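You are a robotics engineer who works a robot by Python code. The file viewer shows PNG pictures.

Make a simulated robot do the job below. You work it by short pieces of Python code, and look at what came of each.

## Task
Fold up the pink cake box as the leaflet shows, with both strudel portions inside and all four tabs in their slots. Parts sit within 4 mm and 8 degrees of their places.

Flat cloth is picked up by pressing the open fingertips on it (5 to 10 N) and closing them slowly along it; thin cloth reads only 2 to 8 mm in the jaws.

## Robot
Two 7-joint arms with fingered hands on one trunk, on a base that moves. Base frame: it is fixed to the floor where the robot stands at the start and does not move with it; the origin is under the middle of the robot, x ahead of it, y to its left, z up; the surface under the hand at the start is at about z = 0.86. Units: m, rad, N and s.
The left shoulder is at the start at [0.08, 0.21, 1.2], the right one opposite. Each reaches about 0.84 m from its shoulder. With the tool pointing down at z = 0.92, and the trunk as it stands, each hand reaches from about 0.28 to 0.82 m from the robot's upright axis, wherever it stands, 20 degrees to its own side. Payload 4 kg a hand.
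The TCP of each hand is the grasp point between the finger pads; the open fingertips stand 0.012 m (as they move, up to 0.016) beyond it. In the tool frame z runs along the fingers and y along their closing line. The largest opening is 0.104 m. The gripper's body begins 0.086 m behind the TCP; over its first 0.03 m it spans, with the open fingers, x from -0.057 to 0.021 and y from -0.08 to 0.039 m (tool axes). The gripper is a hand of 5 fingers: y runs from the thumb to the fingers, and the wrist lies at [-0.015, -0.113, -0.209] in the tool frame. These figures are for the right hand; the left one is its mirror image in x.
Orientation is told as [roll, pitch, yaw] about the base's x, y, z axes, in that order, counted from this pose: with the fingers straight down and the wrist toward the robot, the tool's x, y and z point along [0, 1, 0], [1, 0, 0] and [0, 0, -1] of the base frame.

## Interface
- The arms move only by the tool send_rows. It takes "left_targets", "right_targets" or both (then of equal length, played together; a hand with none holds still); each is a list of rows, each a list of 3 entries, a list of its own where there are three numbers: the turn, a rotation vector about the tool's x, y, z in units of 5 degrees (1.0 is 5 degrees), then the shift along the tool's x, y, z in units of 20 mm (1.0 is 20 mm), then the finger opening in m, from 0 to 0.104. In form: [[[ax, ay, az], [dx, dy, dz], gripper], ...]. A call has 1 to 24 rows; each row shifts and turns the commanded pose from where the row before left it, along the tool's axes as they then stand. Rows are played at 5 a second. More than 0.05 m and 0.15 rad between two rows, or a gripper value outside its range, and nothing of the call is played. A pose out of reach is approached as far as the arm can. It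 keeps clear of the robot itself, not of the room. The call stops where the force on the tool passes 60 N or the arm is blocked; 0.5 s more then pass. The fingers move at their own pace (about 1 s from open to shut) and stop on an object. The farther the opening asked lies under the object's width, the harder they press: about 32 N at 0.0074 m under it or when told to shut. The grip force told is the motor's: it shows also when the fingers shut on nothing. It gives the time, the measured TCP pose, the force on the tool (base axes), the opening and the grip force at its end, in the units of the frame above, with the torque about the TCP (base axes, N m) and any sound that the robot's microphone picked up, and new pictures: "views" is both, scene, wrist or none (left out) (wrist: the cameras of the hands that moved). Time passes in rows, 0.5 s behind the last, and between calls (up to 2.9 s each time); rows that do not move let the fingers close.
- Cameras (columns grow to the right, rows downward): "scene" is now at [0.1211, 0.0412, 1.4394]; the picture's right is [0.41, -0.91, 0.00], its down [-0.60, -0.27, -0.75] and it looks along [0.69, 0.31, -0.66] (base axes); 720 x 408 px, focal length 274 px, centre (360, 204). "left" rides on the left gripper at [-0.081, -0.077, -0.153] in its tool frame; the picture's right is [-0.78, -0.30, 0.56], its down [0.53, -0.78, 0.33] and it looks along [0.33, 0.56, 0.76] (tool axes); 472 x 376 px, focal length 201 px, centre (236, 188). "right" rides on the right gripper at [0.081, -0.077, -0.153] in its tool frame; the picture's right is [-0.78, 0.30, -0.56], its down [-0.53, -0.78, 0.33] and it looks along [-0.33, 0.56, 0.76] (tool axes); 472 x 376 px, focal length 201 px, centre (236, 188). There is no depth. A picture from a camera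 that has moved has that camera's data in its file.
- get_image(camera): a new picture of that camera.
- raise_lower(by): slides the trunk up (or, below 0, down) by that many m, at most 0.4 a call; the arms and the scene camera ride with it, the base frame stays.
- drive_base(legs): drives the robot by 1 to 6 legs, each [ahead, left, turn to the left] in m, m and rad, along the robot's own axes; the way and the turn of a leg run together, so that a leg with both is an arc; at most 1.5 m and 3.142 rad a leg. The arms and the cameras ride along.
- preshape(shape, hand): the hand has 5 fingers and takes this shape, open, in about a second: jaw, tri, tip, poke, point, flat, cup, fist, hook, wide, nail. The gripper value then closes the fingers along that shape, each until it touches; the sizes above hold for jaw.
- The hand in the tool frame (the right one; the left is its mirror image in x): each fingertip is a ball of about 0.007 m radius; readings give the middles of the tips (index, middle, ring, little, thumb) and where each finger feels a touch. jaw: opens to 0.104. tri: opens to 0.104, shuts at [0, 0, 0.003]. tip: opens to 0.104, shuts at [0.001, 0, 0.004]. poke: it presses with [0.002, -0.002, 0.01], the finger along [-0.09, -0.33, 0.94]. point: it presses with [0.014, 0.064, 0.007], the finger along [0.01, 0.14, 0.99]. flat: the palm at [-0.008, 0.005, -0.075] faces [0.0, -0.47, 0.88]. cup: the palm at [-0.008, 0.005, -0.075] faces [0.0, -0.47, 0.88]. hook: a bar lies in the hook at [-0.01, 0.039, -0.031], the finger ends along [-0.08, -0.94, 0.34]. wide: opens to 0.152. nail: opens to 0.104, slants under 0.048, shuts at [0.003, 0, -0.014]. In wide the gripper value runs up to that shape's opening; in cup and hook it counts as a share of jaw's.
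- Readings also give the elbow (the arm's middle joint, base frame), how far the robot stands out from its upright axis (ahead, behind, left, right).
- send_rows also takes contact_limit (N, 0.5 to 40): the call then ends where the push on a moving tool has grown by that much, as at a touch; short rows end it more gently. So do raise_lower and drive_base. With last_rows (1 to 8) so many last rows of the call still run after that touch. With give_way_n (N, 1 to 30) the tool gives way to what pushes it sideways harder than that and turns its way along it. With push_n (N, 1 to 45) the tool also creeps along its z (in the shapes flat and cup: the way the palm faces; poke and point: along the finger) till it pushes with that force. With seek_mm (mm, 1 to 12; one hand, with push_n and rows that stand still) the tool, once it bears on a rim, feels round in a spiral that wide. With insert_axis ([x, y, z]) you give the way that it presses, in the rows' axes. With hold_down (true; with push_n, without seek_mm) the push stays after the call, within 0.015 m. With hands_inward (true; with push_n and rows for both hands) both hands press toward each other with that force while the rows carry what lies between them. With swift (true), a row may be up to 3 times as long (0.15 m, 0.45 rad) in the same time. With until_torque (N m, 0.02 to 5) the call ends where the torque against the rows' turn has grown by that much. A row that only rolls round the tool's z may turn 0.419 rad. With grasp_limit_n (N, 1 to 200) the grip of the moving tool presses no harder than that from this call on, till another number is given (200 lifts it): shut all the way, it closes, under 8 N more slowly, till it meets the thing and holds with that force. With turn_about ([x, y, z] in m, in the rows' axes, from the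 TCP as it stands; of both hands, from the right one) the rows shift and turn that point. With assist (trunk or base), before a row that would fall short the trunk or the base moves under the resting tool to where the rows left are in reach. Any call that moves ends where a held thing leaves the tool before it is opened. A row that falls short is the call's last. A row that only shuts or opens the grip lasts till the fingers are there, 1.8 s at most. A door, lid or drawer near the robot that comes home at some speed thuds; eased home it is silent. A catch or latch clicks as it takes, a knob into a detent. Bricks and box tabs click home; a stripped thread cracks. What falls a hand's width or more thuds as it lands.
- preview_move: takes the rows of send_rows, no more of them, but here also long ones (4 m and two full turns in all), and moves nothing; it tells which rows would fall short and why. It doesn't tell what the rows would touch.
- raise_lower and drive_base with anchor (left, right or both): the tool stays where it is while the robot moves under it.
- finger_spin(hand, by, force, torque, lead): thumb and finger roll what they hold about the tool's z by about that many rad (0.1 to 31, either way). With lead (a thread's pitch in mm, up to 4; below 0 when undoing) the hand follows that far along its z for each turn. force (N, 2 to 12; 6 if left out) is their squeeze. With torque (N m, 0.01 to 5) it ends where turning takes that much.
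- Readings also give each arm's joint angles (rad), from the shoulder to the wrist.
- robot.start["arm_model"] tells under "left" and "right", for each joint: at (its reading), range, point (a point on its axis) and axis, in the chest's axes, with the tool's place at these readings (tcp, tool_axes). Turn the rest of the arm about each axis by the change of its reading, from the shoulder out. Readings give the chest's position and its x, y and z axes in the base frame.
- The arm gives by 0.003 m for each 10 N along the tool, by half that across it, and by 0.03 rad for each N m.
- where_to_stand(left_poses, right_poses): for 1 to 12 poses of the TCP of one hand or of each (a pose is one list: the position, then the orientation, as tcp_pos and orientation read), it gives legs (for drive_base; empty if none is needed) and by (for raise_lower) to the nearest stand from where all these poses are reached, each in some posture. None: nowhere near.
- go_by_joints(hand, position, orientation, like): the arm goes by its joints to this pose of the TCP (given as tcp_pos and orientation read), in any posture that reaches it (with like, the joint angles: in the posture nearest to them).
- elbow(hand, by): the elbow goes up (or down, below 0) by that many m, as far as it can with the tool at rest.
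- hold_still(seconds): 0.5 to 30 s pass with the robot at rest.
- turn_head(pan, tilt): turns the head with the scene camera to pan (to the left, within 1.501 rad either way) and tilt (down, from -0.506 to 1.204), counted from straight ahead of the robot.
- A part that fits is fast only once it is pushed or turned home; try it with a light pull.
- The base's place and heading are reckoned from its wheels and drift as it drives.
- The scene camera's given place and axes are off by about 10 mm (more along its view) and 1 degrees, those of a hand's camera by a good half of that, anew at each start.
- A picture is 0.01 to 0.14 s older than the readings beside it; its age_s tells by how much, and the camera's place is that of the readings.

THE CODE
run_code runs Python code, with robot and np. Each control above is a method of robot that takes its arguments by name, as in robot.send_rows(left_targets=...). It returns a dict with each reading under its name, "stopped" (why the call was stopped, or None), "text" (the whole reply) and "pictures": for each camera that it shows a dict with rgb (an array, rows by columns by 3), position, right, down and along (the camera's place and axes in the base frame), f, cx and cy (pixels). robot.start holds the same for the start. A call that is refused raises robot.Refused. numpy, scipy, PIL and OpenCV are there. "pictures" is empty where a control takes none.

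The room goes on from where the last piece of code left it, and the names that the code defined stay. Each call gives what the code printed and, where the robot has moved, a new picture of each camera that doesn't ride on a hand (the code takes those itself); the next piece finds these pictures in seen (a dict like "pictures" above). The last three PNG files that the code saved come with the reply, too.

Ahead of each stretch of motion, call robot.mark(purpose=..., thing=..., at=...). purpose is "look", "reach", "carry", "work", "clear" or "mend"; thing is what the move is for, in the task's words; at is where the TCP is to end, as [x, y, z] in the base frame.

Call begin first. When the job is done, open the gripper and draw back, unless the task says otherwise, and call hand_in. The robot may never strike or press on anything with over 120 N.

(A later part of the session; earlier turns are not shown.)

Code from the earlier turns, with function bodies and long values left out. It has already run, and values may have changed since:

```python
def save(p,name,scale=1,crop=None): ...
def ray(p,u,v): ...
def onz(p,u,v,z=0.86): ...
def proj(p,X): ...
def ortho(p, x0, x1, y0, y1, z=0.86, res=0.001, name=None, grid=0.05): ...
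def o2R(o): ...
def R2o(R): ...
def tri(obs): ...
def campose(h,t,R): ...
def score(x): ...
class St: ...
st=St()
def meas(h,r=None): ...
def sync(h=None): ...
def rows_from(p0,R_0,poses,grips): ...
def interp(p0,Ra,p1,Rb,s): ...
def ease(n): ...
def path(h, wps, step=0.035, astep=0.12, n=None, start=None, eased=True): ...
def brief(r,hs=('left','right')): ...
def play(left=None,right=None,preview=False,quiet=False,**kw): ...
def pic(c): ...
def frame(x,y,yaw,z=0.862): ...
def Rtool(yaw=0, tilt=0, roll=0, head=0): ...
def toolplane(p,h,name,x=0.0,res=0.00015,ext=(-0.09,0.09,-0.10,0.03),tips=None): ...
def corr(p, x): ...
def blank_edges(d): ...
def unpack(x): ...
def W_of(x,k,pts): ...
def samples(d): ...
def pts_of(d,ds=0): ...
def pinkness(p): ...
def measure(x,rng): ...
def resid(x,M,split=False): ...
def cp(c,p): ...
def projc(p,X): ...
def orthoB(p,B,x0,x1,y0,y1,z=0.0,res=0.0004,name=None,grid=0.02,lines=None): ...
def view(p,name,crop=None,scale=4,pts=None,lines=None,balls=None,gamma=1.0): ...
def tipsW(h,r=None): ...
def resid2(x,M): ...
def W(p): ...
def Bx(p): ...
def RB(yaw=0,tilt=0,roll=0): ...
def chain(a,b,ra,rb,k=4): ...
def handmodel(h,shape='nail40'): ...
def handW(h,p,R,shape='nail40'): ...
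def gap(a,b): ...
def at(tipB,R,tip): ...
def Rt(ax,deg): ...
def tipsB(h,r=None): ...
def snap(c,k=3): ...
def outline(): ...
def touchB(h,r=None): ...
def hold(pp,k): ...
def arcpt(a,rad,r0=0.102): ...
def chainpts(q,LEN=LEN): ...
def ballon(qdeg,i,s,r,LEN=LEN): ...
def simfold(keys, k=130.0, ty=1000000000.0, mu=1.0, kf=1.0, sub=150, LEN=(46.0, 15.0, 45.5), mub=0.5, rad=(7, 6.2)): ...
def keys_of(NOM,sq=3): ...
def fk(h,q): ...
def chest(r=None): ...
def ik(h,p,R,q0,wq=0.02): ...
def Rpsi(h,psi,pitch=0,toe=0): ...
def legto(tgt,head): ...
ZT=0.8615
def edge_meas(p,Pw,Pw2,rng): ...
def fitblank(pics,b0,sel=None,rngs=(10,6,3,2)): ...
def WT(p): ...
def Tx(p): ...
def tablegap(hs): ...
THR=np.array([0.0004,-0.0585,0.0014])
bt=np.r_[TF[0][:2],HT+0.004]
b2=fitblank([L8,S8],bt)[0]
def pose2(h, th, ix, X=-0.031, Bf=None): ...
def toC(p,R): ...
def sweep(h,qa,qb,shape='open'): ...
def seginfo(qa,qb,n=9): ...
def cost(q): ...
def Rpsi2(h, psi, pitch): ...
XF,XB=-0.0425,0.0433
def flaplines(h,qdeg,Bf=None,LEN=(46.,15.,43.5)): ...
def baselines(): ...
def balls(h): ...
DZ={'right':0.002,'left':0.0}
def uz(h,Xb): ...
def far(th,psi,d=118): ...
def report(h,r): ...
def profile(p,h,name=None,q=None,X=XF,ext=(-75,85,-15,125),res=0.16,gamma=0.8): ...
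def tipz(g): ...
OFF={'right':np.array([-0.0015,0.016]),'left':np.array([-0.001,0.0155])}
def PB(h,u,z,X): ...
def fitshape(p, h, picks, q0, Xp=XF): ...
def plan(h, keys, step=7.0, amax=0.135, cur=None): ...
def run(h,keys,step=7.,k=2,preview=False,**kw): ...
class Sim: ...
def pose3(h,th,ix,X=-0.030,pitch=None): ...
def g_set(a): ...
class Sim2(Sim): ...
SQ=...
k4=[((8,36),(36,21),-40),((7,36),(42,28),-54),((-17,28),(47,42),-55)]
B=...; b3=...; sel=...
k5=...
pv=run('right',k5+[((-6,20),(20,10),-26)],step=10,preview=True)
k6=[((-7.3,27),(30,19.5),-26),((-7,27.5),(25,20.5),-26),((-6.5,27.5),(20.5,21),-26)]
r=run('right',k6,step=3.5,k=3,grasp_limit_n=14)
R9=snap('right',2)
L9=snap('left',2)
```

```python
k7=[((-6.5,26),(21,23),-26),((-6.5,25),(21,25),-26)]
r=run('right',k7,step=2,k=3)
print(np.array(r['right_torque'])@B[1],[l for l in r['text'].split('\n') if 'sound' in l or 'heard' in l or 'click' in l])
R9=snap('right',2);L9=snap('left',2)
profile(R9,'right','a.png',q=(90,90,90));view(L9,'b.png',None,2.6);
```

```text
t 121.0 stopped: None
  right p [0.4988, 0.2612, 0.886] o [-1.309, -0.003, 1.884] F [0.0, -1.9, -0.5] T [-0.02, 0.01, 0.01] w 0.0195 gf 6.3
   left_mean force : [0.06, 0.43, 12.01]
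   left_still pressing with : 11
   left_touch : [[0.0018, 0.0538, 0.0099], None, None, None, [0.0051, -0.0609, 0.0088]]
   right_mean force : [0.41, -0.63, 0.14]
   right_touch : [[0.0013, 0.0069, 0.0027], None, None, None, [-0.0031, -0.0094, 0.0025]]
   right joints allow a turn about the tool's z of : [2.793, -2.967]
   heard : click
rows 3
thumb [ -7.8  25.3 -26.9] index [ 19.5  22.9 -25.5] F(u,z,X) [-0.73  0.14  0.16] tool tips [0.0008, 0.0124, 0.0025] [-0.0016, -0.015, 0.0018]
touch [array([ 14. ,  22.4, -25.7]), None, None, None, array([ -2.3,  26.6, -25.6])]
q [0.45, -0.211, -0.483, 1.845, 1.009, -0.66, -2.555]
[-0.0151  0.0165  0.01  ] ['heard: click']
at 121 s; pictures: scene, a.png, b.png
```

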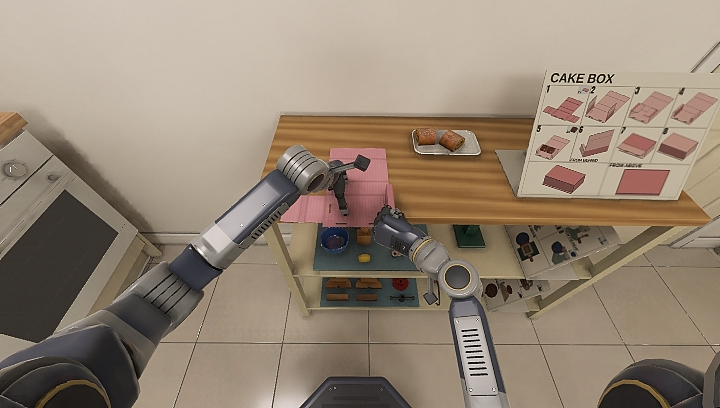

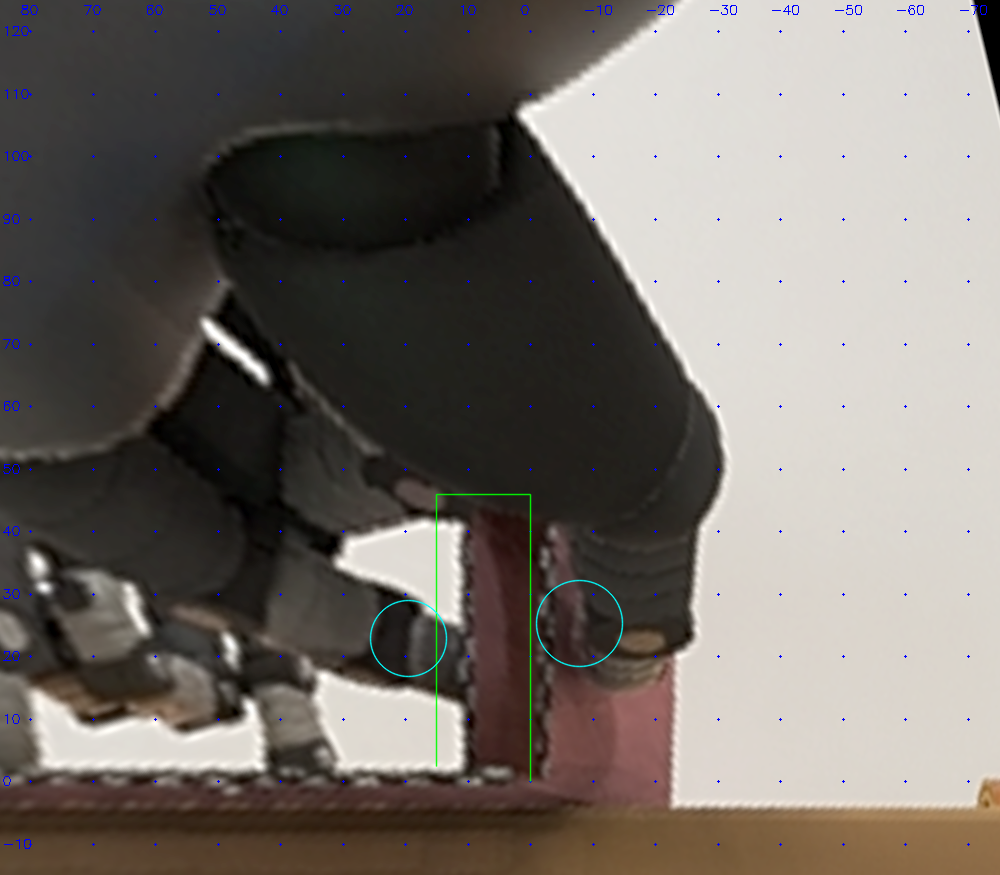

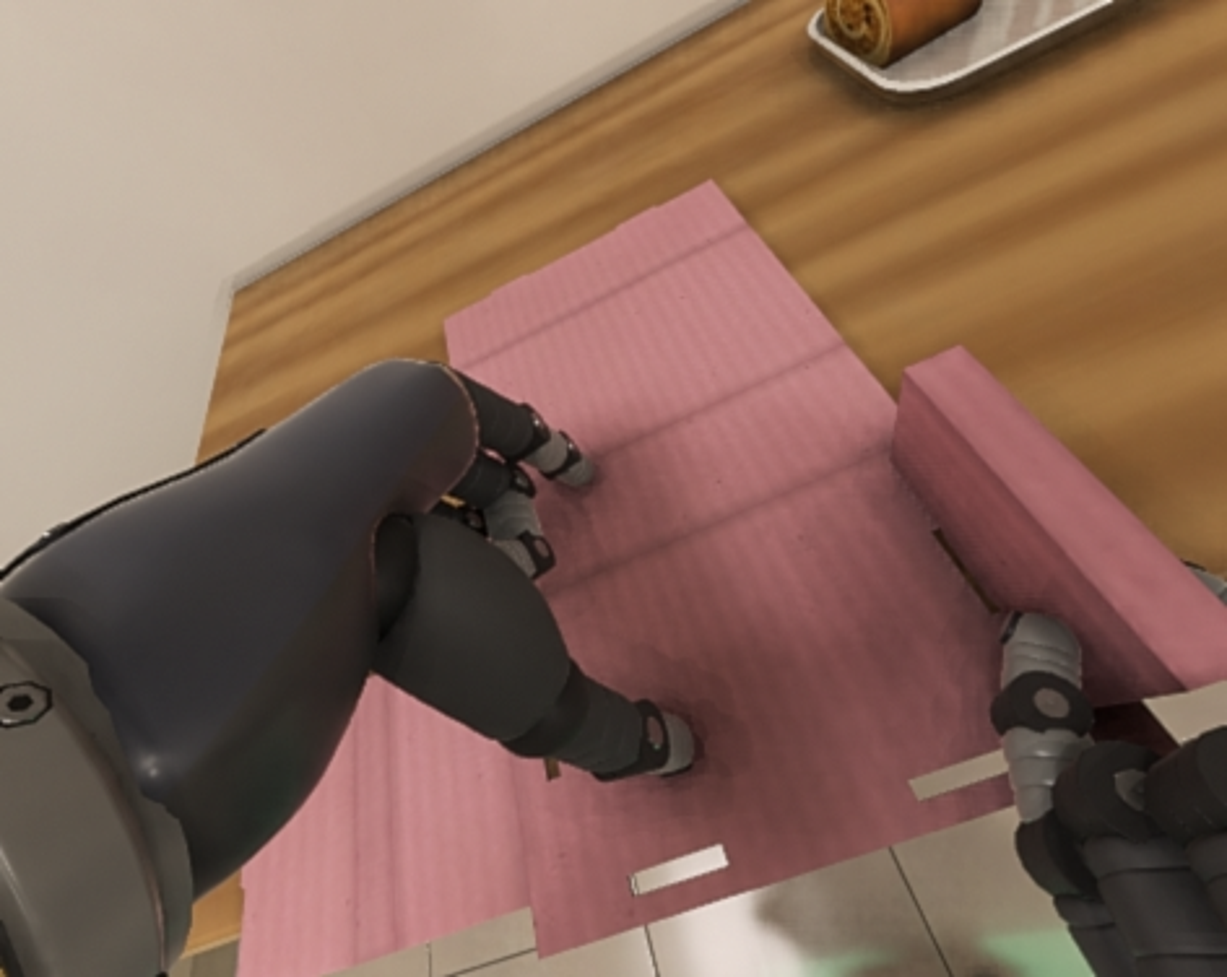

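```python
robot.mark(purpose='clear',thing='right side wall',at=pose3('right',(-19,30),(31,30),-0.062)[0].tolist())
r=run('right',[((-15,26),(27,26),-28),((-19,30),(31,30),-62)],step=14,k=0,grasp_limit_n=200)
R9=snap('right',2);L9=snap('left',2);S9=snap('scene',2)
for p_ in (L9,S9): print(fitblank([p_],b3,sel))
b3=fitblank([L9,S9],b3,sel)[0];B=frame(*b3,ZT);print(Tx(B[0]),b3[2]-bt[2])
profile(R9,'right','a.png',q=(90,90,90));view(L9,'b.png',None,2.6,lines=baselines()+flaplines('right',(90,90,90)));
```

```text
t 122.8 stopped: None
  right p [0.4647, 0.2473, 0.8909] o [-1.307, -0.003, 1.886] F [-1.0, 0.3, -0.1] T [0.03, -0.04, 0.03] w 0.0311 gf 0.2
   left_still pressing with : 11
   left_touch : [[0.0024, 0.0556, 0.0091], None, None, None, [0.0045, -0.0605, 0.008]]
   right joints allow a turn about the tool's z of : [0.524, -2.793]
rows 4
thumb [-18.8  28.9 -63.2] index [ 28.8  28.7 -59.2] F(u,z,X) [ 0.64 -0.1  -0.83] tool tips [-0.0007, 0.0226, 0.0048] [-0.0006, -0.0251, 0.0032]
q [0.485, -0.361, -0.456, 1.951, 1.031, -0.721, -2.653]
(array([0.4971, 0.3446, 0.3619]), 41, 0.2)
(array([0.498 , 0.3428, 0.3654]), 60, 0.24)
[0.0071 0.0013 0.    ] 0.0005962822794330913
at 123 s; pictures: scene, a.png, b.png
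```

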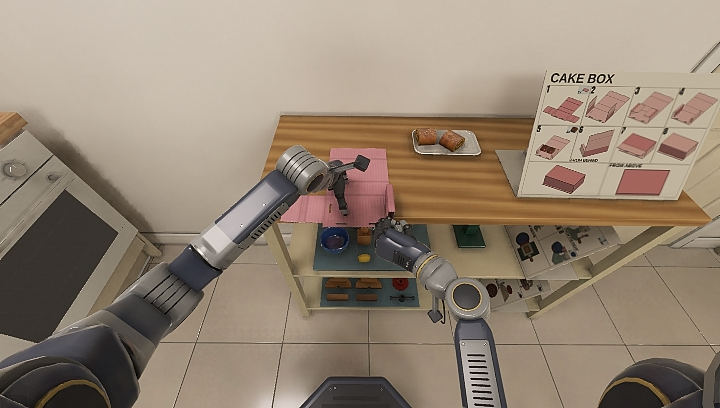

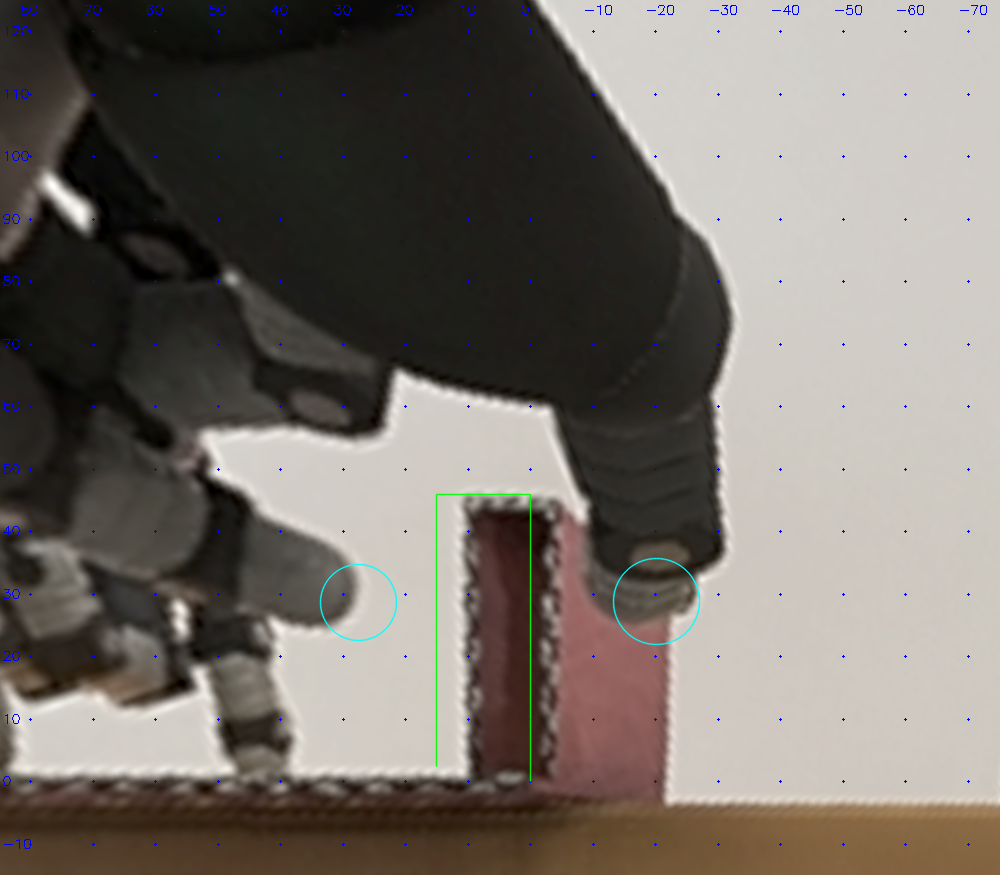

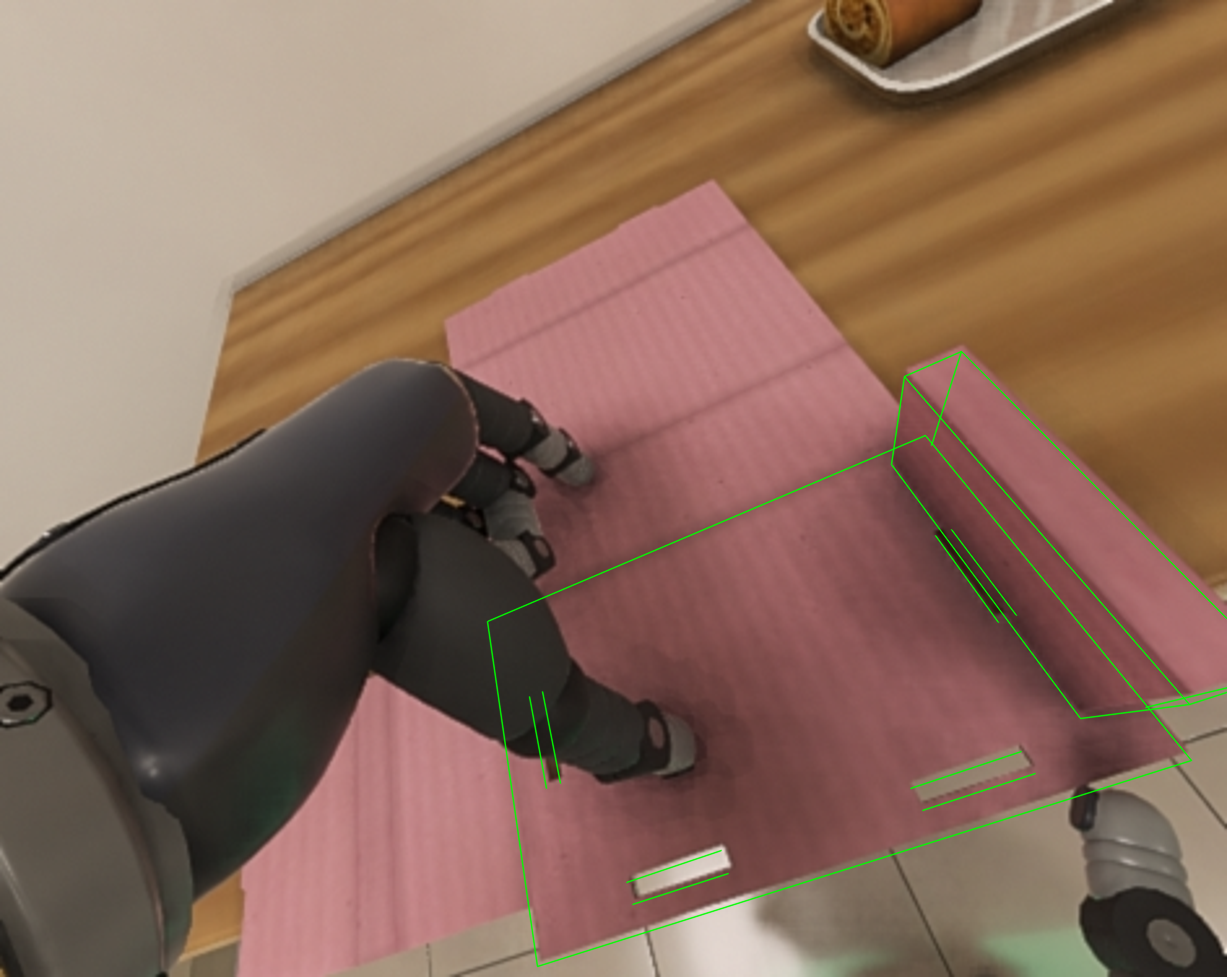

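```python
sync();st.grip['left']=0.104
RRh=RB(0,0,15);pRh=at([0.0,-0.012,0.007],RRh,THR)
pLp,RLp,_=pose3('left',(-36,-15),far(np.array([-36,-15.]),62),X=-0.058)
pl,Rl=st.cmd['left'];pr,Rr=st.cmd['right']
wl=[(pl+[0,0,0.02],Rl),(W([0.0,0.10,0.075]),interp(pl,Rl,pLp,RLp,0.2)[1]),(W([-0.075,0.16,0.075]),interp(pl,Rl,pLp,RLp,0.6)[1]),(pLp,RLp)]
wr=[(W([-0.075,-0.09,0.075]),interp(pr,Rr,pRh,RRh,0.25)[1],0.06),(W([-0.01,-0.06,0.105]),interp(pr,Rr,pRh,RRh,0.7)[1],0.104),(pRh+[0,0,0.05],RRh,0.104),(pRh+[0,0,0.008],RRh,0.104)]
a=path('left',wl,step=0.03,astep=0.125);b=path('right',wr,step=0.03,astep=0.125)
n=max(len(a[0]),len(b[0]));a=path('left',wl,step=0.03,astep=0.125,n=n-2);a=hold(a,2);b=path('right',wr,step=0.03,astep=0.125,n=n)
def boxspheres(hs=('right',)):
    o=[]
    for h in hs:
        for X in np.linspace(XF,XB,10):
            for u,z in [(0,10),(0,25),(0,45),(7,45),(14,45),(14,25),(14,10)]: o.append(np.r_[PB(h,u,z,X),0.002])
    return np.array(o)
WS=boxspheres()
print(n,[round(gap(handW('right',*q,'open'),handW('left',*u,'open')),3) for q,u in zip(b[0],a[0])])
print([round(gap(handW('right',*q,'open'),WS),3) for q in b[0]])
print([round(tablegap(handW('left',*q,'open')),3) for q in a[0]]);print([round(tablegap(handW('right',*q,'open')),3) for q in b[0]])
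play(left=a,right=b,preview=True);
```

```text
20 [np.float64(0.054), np.float64(0.061), np.float64(0.077), np.float64(0.089), np.float64(0.099), np.float64(0.098), np.float64(0.099), np.float64(0.094), np.float64(0.07), np.float64(0.064), np.float64(0.078), np.float64(0.098), np.float64(0.124), np.float64(0.149), np.float64(0.169), np.float64(0.169), np.float64(0.157), np.float64(0.146), np.float64(0.137), np.float64(0.134)]
[np.float64(0.043), np.float64(0.039), np.float64(0.038), np.float64(0.04), np.float64(0.046), np.float64(0.05), np.float64(0.055), np.float64(0.051), np.float64(0.045), np.float64(0.04), np.float64(0.037), np.float64(0.036), np.float64(0.035), np.float64(0.026), np.float64(0.024), np.float64(0.03), np.float64(0.039), np.float64(0.043), np.float64(0.023), np.float64(0.012)]
[np.float64(0.014), np.float64(0.027), np.float64(0.036), np.float64(0.047), np.float64(0.058), np.float64(0.06), np.float64(0.063), np.float64(0.067), np.float64(0.072), np.float64(0.077), np.float64(0.082), np.float64(0.076), np.float64(0.066), np.float64(0.057), np.float64(0.048), np.float64(0.04), np.float64(0.032), np.float64(0.028), np.float64(0.028), np.float64(0.028)]
[np.float64(0.045), np.float64(0.053), np.float64(0.064), np.float64(0.076), np.float64(0.087), np.float64(0.086), np.float64(0.085), np.float64(0.084), np.float64(0.084), np.float64(0.085), np.float64(0.086), np.float64(0.088), np.float64(0.087), np.float64(0.077), np.float64(0.068), np.float64(0.061), np.float64(0.056), np.float64(0.048), np.float64(0.022), np.float64(0.009)]
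right hand would fall short: row 15, 16, 17, 18, 19 (row 15: joint 1, 2 at its end (1 is at the shoulder); short by 0.019 m and 0.122 rad; another posture of the arm reaches the last pose; with assist the robot looks for a place from which the rows are in reach)
left fingertips at the last pose, as now bent (base frame): [[0.384, 0.485, 0.939], [0.343, 0.45, 0.886], [0.331, 0.459, 0.876], [0.321, 0.467, 0.87], [0.4, 0.437, 0.845]]
right fingertips at the last pose, as now bent (base frame): [[0.58, 0.364, 0.874], [0.561, 0.333, 0.922], [0.565, 0.316, 0.926], [0.568, 0.304, 0.929], [0.534, 0.346, 0.875]]
at 125 s; pictures: scene
```

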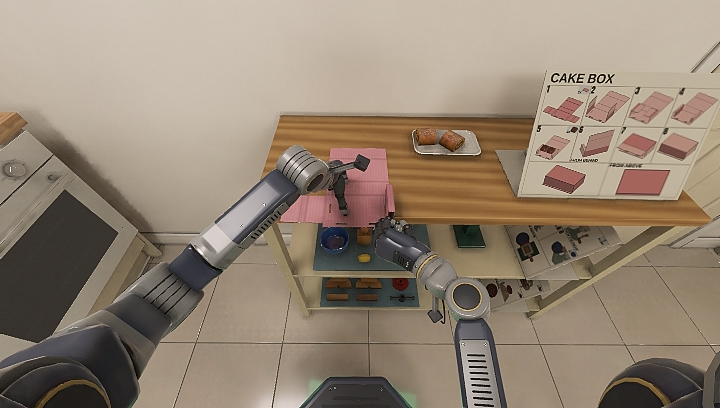

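```python
def tryr(wr,label):
    b=path('right',wr,step=0.03,astep=0.125)
    r=robot.preview_move(right_targets=rows_from(*st.cmd['right'],b[0][:24],b[1][:24]))
    print(label,len(b[0]),min(gap(handW('right',*q,'open'),WS) for q in b[0][:-2]).round(3),r['text'].split('\n')[0][:200]);return b
for yw,rl in ((0,15),(15,15),(25,10)):
    RRh=RB(yw,0,rl);pRh=at([0.0,-0.012,0.007],RRh,THR)
    tryr([(W([-0.065,-0.10,0.07]),B[1]@Rpsi2('right',175,45),0.06),(W([-0.01,-0.09,0.09]),RB(55,10,5),0.104),(pRh+[0,0,0.045],RRh,0.104),(pRh+[0,0,0.008],RRh,0.104)],('A',yw))
    tryr([(W([-0.06,-0.09,0.07]),interp(pr,Rr,pRh,RRh,0.3)[1],0.06),(W([0.0,-0.06,0.08]),interp(pr,Rr,pRh,RRh,0.7)[1],0.104),(pRh+[0,0,0.04],RRh,0.104),(pRh+[0,0,0.008],RRh,0.104)],('B',yw))
```

```text
('A', 0) 23 0.007 every row is in reach
('B', 0) 19 0.006 right hand would fall short: row 14, 15, 16, 17, 18 (row 14: joint 1, 2 at its end (1 is at the shoulder); short by 0.013 m and 0.087 rad; another posture of the arm reaches the last pose; with assist
('A', 15) 21 0.008 every row is in reach
('B', 15) 18 0.003 every row is in reach
('A', 25) 19 0.008 every row is in reach
('B', 25) 17 0.005 every row is in reach
at 128 s; pictures: scene
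```

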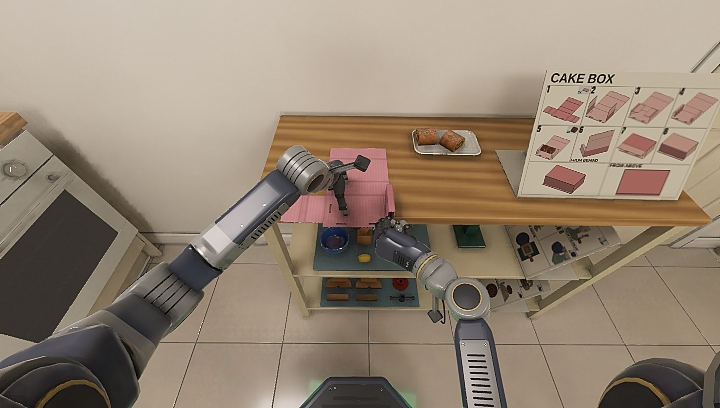

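```python
RRh=RB(10,0,15);pRh=at([0.0,-0.016,0.007],RRh,THR)
hr=handW('right',pRh,RRh,'open');print('wall',gap(hr,WS))
for th,ix in [((4,36),(-30,92)),((10,37),(10,96)),((10,37),(27,88)),((10,39),(41,73)),((10,41),(47,55)),((10,41),(44,30)),((8,39),(30,17)),((-16,28),(45,52)),((-7,22),(21,14))]:
    p_,R_,g_=pose3('left',th,ix,X=-0.028);print(round(gap(hr,handW('left',p_,R_,'open' if g_>0.06 else 'nail40')),3),end=' ')
wr=[(W([-0.065,-0.10,0.075]),B[1]@Rpsi2('right',175,45),0.06),(W([-0.01,-0.09,0.105]),RB(55,10,5),0.104),(pRh+[0,0,0.05],RRh,0.104),(pRh+[0,0,0.007],RRh,0.104)]
b=path('right',wr,step=0.03,astep=0.13);n=len(b[0]);a=hold(path('left',wl,step=0.03,astep=0.125,n=n-3),3)
print(n,min(gap(handW('right',*q,'open'),handW('left',*u,'open')) for q,u in zip(b[0],a[0])),[round(gap(handW('right',*q,'open'),WS),3) for q in b[0]])
pv=play(left=a,right=b,preview=True)
if 'every row' in pv['text'] and n<=24:
    robot.mark(purpose='reach',thing='left side wall (right hand to hold the base)',at=pLp.tolist())
    r=play(left=a,right=b);print(r['left_joint angles'],r['right_joint angles'],tipsB('right')[[0,4]],tipsB('left')[[0,4]])
```

```text
wall 0.013520898530967383
0.092 0.064 0.059 0.064 0.05 0.049 0.057 0.062 0.059 21 0.0555723826470584 [np.float64(0.042), np.float64(0.038), np.float64(0.036), np.float64(0.036), np.float64(0.04), np.float64(0.042), np.float64(0.047), np.float64(0.052), np.float64(0.057), np.float64(0.061), np.float64(0.06), np.float64(0.059), np.float64(0.05), np.float64(0.035), np.float64(0.022), np.float64(0.016), np.float64(0.017), np.float64(0.031), np.float64(0.045), np.float64(0.029), np.float64(0.018)]
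every row is in reach
left fingertips at the last pose, as now bent (base frame): [[0.385, 0.484, 0.937], [0.343, 0.45, 0.886], [0.331, 0.459, 0.876], [0.321, 0.467, 0.869], [0.401, 0.436, 0.844]]
right fingertips at the last pose, as now bent (base frame): [[0.575, 0.373, 0.877], [0.56, 0.339, 0.924], [0.566, 0.322, 0.927], [0.571, 0.311, 0.93], [0.533, 0.348, 0.876]]
t 135.6 stopped: None
  left p [0.3882, 0.4617, 0.8928] o [-1.576, -1.089, 1.944] F [-0.7, -0.4, 0.7] T [0.01, -0.01, 0.0] w 0.0965 gf 0.1
  right p [0.5528, 0.3589, 0.8805] o [0.26, -0.045, 0.528] F [-0.2, -0.6, 0.0] T [-0.03, 0.01, 0.0] w 0.1016 gf 0.0
   left joints allow a turn about the tool's z of : [2.443, -0.349]
   right joints allow a turn about the tool's z of : [2.094, -1.92]
[1.29, 0.33, -2.29, 1.251, -1.939, -1.592, 2.77] [0.007, 0.621, -0.443, 1.393, 0.281, -1.222, 0.382] [[ 0.1136  0.0035  0.0192]
 [-0.0023 -0.0158  0.014 ]] [[-0.058   0.1739  0.0809]
 [-0.0585  0.1218 -0.0209]]
at 136 s; pictures: scene
```

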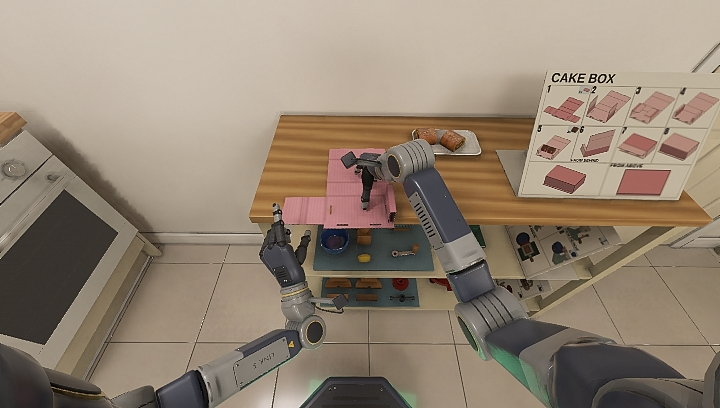

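```python
RRh=RB(10,-2.3,15);pRh=at([0.002,-0.016,0.007],RRh,THR)
robot.mark(purpose='work',thing='pink cake box (hold the base down)',at=pRh.tolist())
r=play(right=hold(path('right',[(pRh+[0,0,0.002],RRh)],n=2,eased=False),4),push_n=12,hold_down=True);sync('right');print(tipsB('right')[[0,4]],touchB('right'))
r=robot.preshape(shape='tip',hand='left');st.r=r;sync('left');print(r['left_fingertips'],r.get('right_still pressing with'))
R9=snap('right',2);L9=snap('left',2);S9=snap('scene',2)
sel2=lambda p:(p[:,1]>-0.086)&~((p[:,0]<0.06)&(p[:,1]<-0.02))
for p_ in (R9,S9): print(fitblank([p_],b3,sel2))
print(b3)
view(R9,'a.png',None,2.6,lines=baselines()+flaplines('left',(0,0,0)));view(L9,'b.png',(172,200,472,340),5,lines=baselines()[:1]+flaplines('left',(0,0,0))[::3],balls=balls('left'),gamma=0.7)
view(S9,'c.png',(255,150,425,270),8,lines=baselines()+flaplines('left',(0,0,0)),balls=balls('right')+balls('left'),gamma=0.8)
st.key=np.r_[-36,-15,far(np.array([-36,-15.]),62),-58]
TOE=[[110,150],[0,5]];PITCH=[[70,160],[0,12]]
up=[((-36,-12),far(np.array([-36,-12.]),62),-36)]
for a_,X_ in ((0,-36),(10,-36),(22,-33),(36,-30),(52,-30)):
    th=ballon((a_,0,0),0,36,7);up.append((th,far(th,62),X_))
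up+=[(ballon((72,0,0),0,36,7),(-50,112),-30),(ballon((90,0,0),0,36,7),(-36,100),-30),(ballon((108,0,0),0,36,7),(-28,93),-30)]
cross=[((4,37),(-28,93),-53),((9,37),(-28,93),-53),((9,37),(-28,92),-32)]
fold=[((10,37),(-7,94),-32),((11,37),(12,94),-32),((11,37.5),(28,85),-32),((11,38),(40,72),-32),((11,39),(45.5,58),-32),((10.5,40),(46.5,44),-32),((10,40),(44,30),-32),((9,39.5),(38,22),-32),((8,38.5),(31,17),-32)]
back=[((8,37),(36,21),-42),((7,36),(42,30),-56),((-17,27),(46,50),-56),((-17,27),(46,50),-26),((-9,22),(35,14),-26),((-7,22),(20,15),-26)]
run('left',up+cross+fold+back,step=12,preview=True);
```

```text
t 137.5 stopped: None
  right p [0.5546, 0.3613, 0.8686] o [0.259, -0.003, 0.542] F [-0.3, -1.9, 11.6] T [-0.21, 0.29, 0.09] w 0.104 gf 0.0
   left_mean force : [-0.02, 0.25, -0.2]
   right_mean force : [0.73, -1.91, 12.26]
   right_still pressing with : 12
   right_touch : [[-0.0003, 0.0588, 0.0061], None, None, None, [-0.003, -0.063, 0.0062]]
   right joints allow a turn about the tool's z of : [1.92, -1.745]
[[ 0.1179  0.0064  0.0055]
 [-0.0006 -0.0151  0.0058]] [array([0.1173, 0.0072, 0.0013]), None, None, None, array([-0.002 , -0.0171,  0.0001])]
[[-0.0003, 0.0558, 0.0027], [0.0094, -0.0042, -0.0466], [0.0248, -0.0069, -0.0546], [0.0367, -0.0087, -0.0611], [0.0007, -0.0586, 0.0016]] 12
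(array([0.496 , 0.3403, 0.3835]), 49, 0.36)
(array([0.4959, 0.3412, 0.3815]), 61, 0.18)
[0.4972 0.3444 0.362 ]
every row is in reach
left fingertips at the last pose, as now bent (base frame): [[0.47, 0.358, 0.866], [0.404, 0.386, 0.898], [0.4, 0.383, 0.916], [0.398, 0.379, 0.929], [0.421, 0.458, 0.895]]
at 140 s; pictures: scene, a.png, b.png, c.png
```

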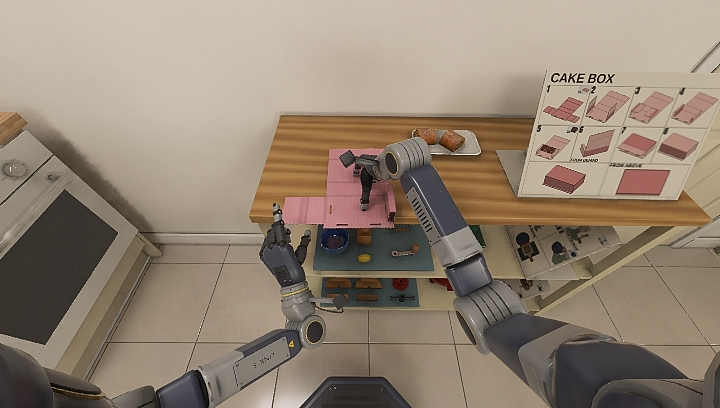

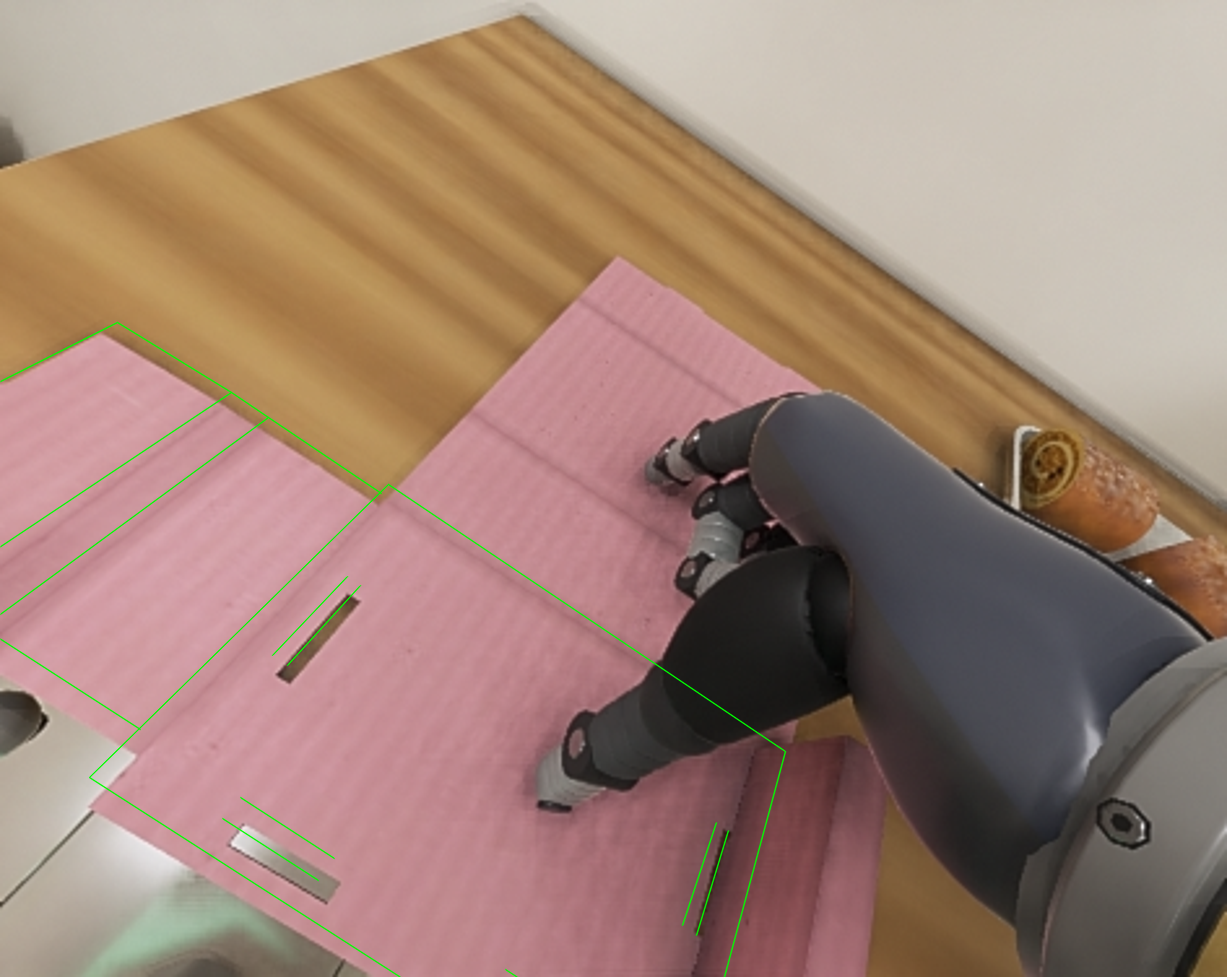

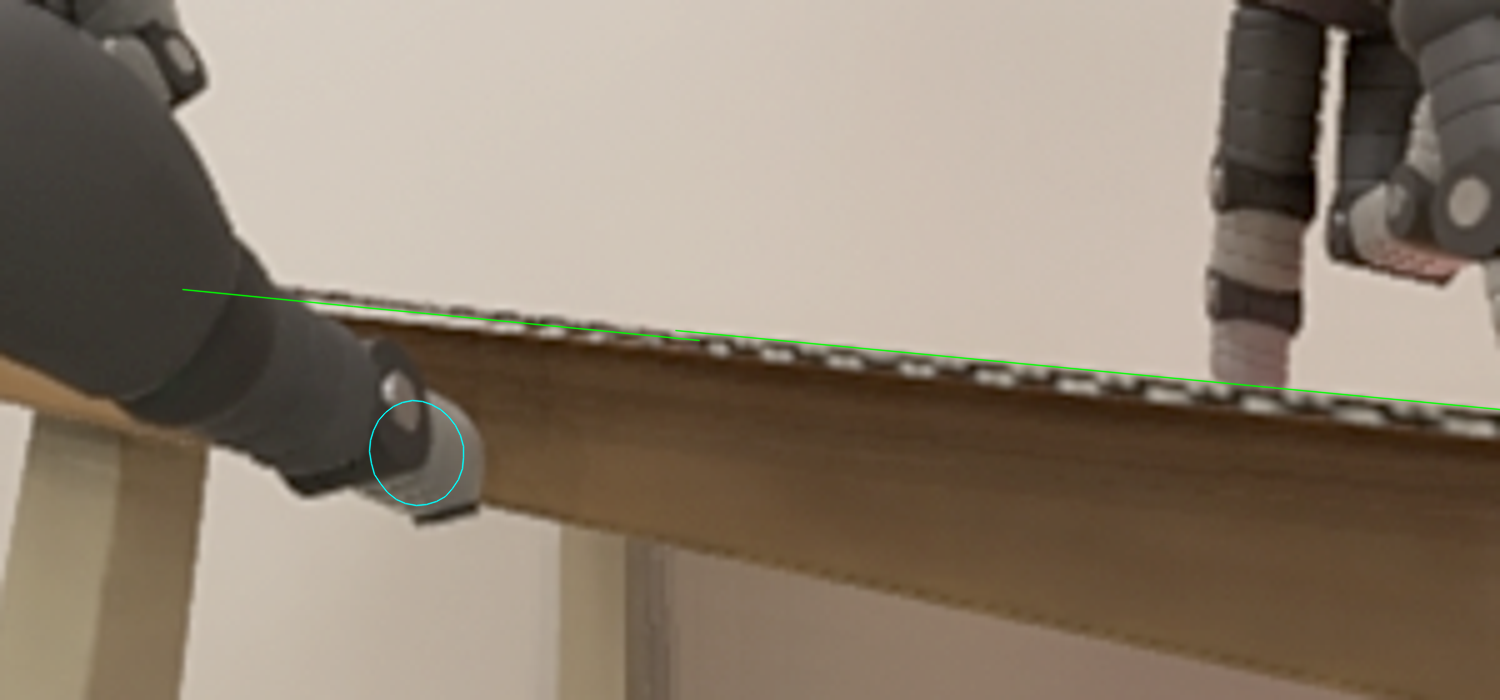

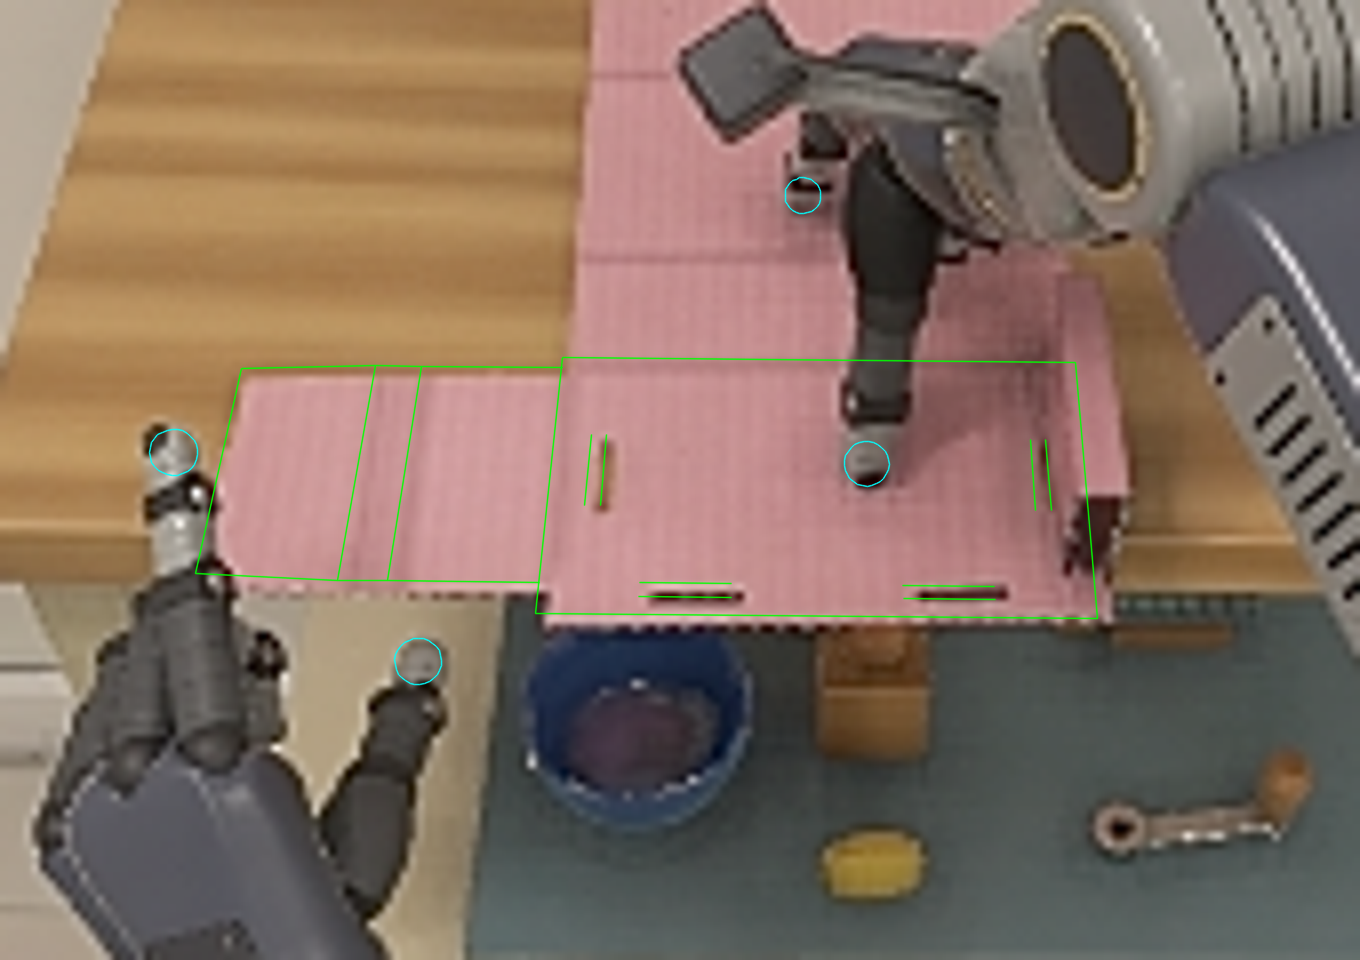

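```python
b4=fitblank([R9,S9],b3,sel2)[0];B=frame(*b4,ZT);print(Tx(B[0]),b4[2]-bt[2])
DZ['left']=0.0;OFF['left']=np.array([-0.0007,0.0155])
T=uz('left',tipsB('left'));st.key=np.r_[T[4][:2],T[0][:2],T[4][2]];print(st.key)
up=[((-36,-12),far(np.array([-36,-12.]),62),-33)]
for a_,X_ in ((0,-33),(12,-33),(30,-30),(52,-30)):
    th=ballon((a_,0,0),0,36,7);up.append((th,far(th,62),X_))
up+=[(ballon((72,0,0),0,36,7),(-55,112),-30),(ballon((90,0,0),0,36,7),(-40,100),-30),(ballon((109,0,0),0,36,7),(-30,93),-30)]
robot.mark(purpose='work',thing='left side wall (fold up)',at=pose3('left',*up[-1][:2],-0.03)[0].tolist())
r=run('left',up,step=9,k=1)
L9=snap('left',2);profile(L9,'left','a.png',q=(109,0,0));R9=snap('right',2);view(R9,'b.png',None,2.6,lines=baselines()+flaplines('left',(109,0,0)));
```

```text
[ 0.0045 -0.002   0.    ] 0.02163779644911723
[-41.8267 -19.649  -93.937   82.1947 -53.4776]
t 143.5 stopped: None
  left p [0.4264, 0.419, 0.9264] o [-1.564, -1.028, 1.946] F [-1.8, 2.4, -0.4] T [0.08, 0.09, -0.01] w 0.049 gf 0.2
   left_touch : [None, None, None, None, [-0.0036, -0.0424, -0.0068]]
   right_still pressing with : 12
   right_touch : [[-0.0016, 0.0549, 0.01], None, None, None, [-0.0061, -0.065, 0.0064]]
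   left joints allow a turn about the tool's z of : [2.793, -0.524]
rows 14
thumb [  2.1  37.9 -32.3] index [-31.3  94.  -30.6] F(u,z,X) [-2.9  -0.4  -0.77] tool tips [0.0, 0.0328, 0.0044] [0.0004, -0.0325, 0.003]
touch [None, None, None, None, array([ 10.6,  31.5, -42.1])]
q [1.15, 0.075, -1.929, 1.272, -2.15, -1.396, 2.719]
at 144 s; pictures: scene, a.png, b.png
```

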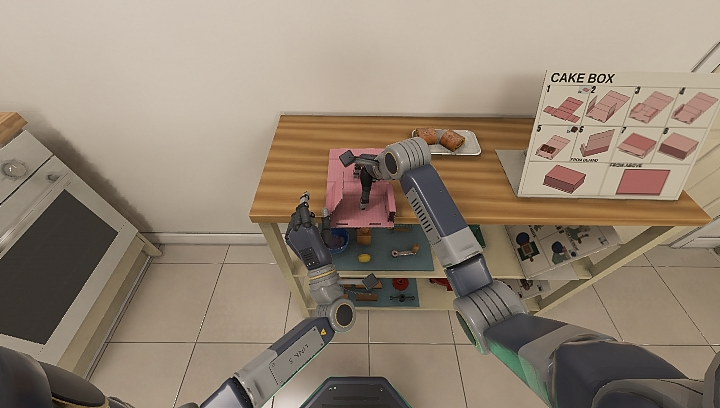

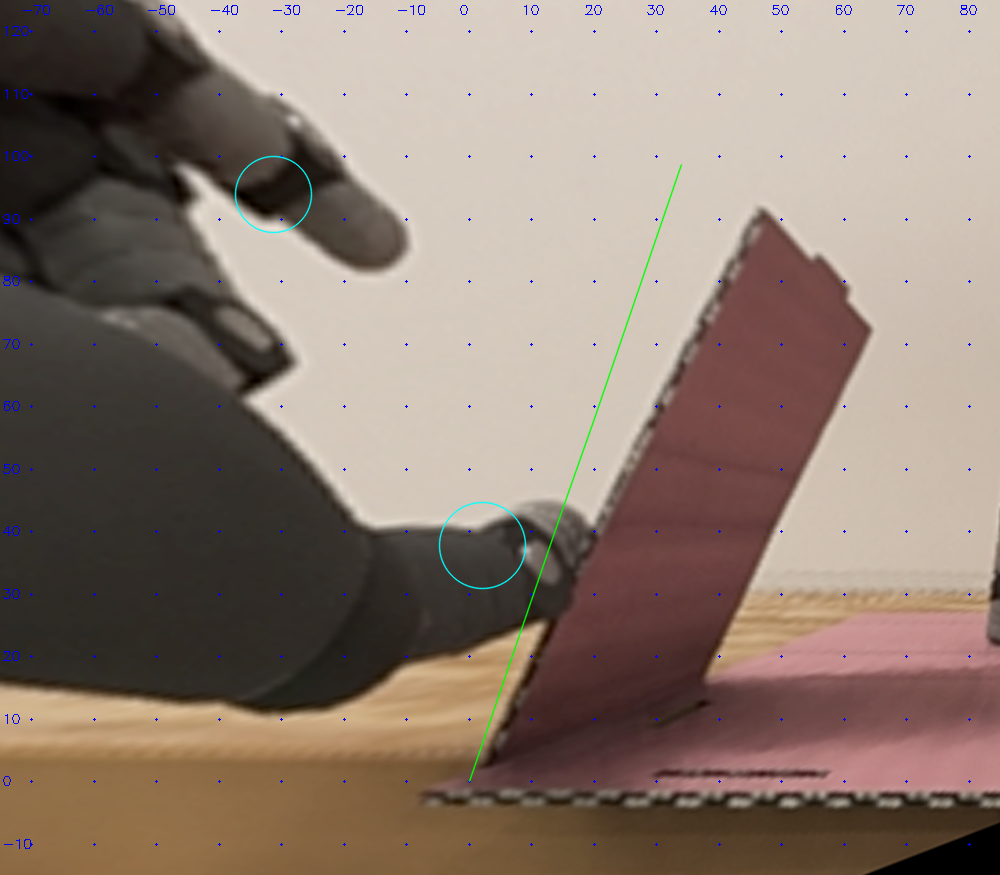

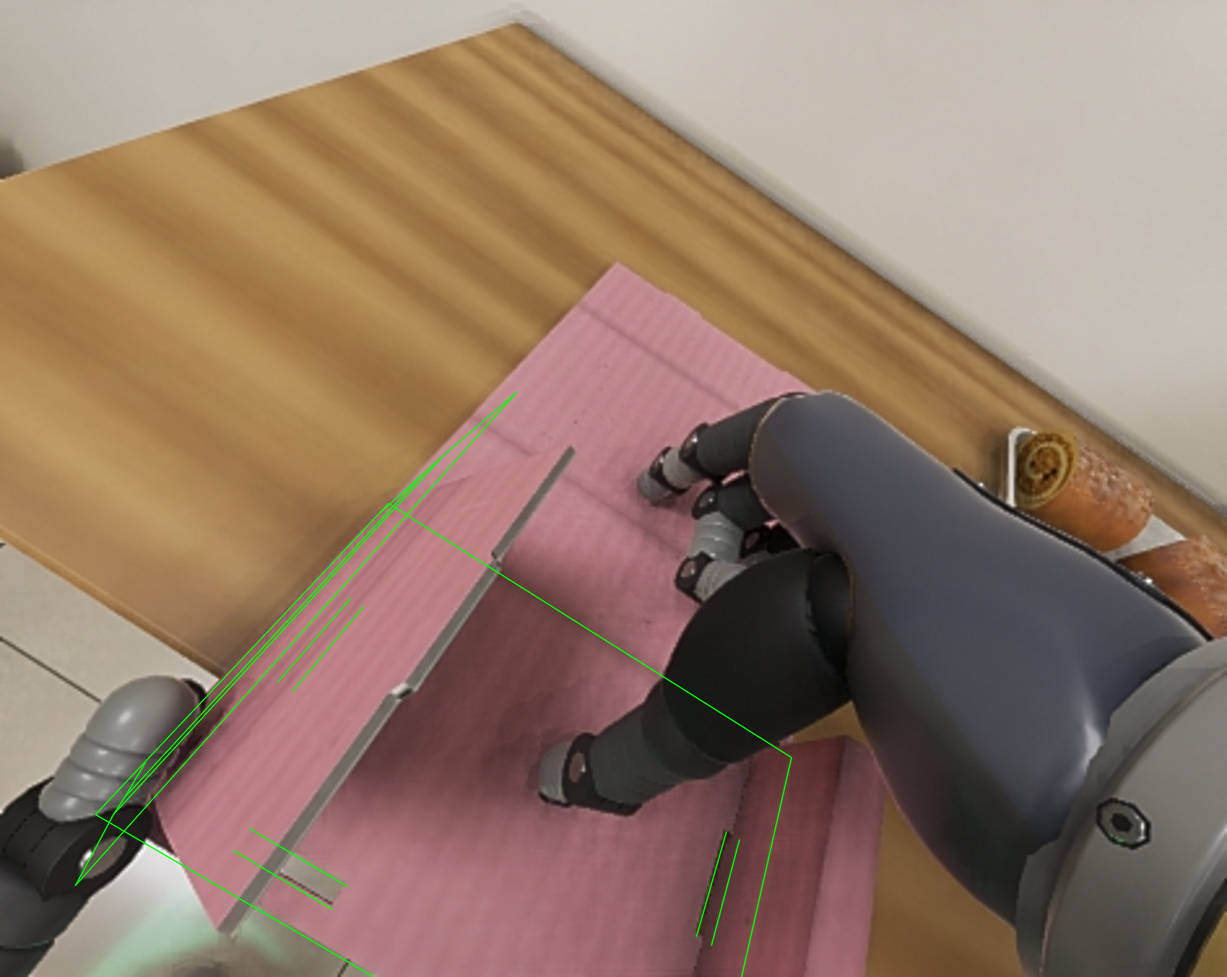

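```python
cross=[((-8,36),(-30,93),-36),((-3,37),(-29,93),-53),((10,37),(-27,93),-53),((10,37),(-25,93),-32)]
fold1=[((11.5,37),(-7,94),-32),((12.5,37),(12,94),-32),((13,37.5),(28,85),-32),((12.5,38),(40,72),-32),((11.5,39),(45.5,58),-32.5)]
robot.mark(purpose='work',thing='left side wall (fold the rim in over the thumb)',at=pose3('left',*fold1[-1][:2],-0.032)[0].tolist())
p1,k1=plan('left',cross,step=11);p2,k2=plan('left',fold1,step=8,cur=k1[-1]) if False else (None,None)
def plan2(h,segs):
    # several stretches, each at its own pace, as one run of rows
    keep=st.cmd[h];cur=st.key;P_,G_=[],[]
    for keys,step in segs:
        pp,kk=plan(h,keys,step,cur=cur);P_+=pp[0];G_+=pp[1];cur=kk[-1];st.cmd[h]=pp[0][-1]
    st.cmd[h]=keep;return (P_,G_),cur
pp,cur=plan2('left',[(cross,11),(fold1,8)]);print(len(pp[0]))
r=play(left=hold(pp,1));st.key=cur;report('left',r)
L9=snap('left',2);profile(L9,'left','a.png',q=(87,77,13));R9=snap('right',2);view(R9,'b.png',None,2.6);
```

```text
22
t 150.2 stopped: None
  left p [0.4428, 0.3799, 0.9099] o [1.333, -0.511, -1.091] F [-0.1, -0.3, 1.0] T [-0.02, -0.03, 0.0] w 0.0253 gf 0.0
   left_touch : [[-0.0018, 0.0308, -0.0177], None, None, None, None]
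   right_still pressing with : 12
   right_touch : [[-0.0028, 0.0551, 0.0095], None, None, None, [-0.0046, -0.0639, 0.0071]]
   left joints allow a turn about the tool's z of : [1.047, -2.793]
thumb [ 10.7  39.1 -34. ] index [ 44.6  58.3 -29.5] F(u,z,X) [ 0.24  1.   -0.2 ] tool tips [0.0003, 0.0192, 0.0035] [-0.0001, -0.02, 0.0023]
touch [array([ 55.3,  66.6, -49.6]), None, None, None, None]
q [1.485, 0.541, -2.285, 1.749, -2.066, -0.393, 1.456]
at 151 s; pictures: scene, a.png, b.png
```

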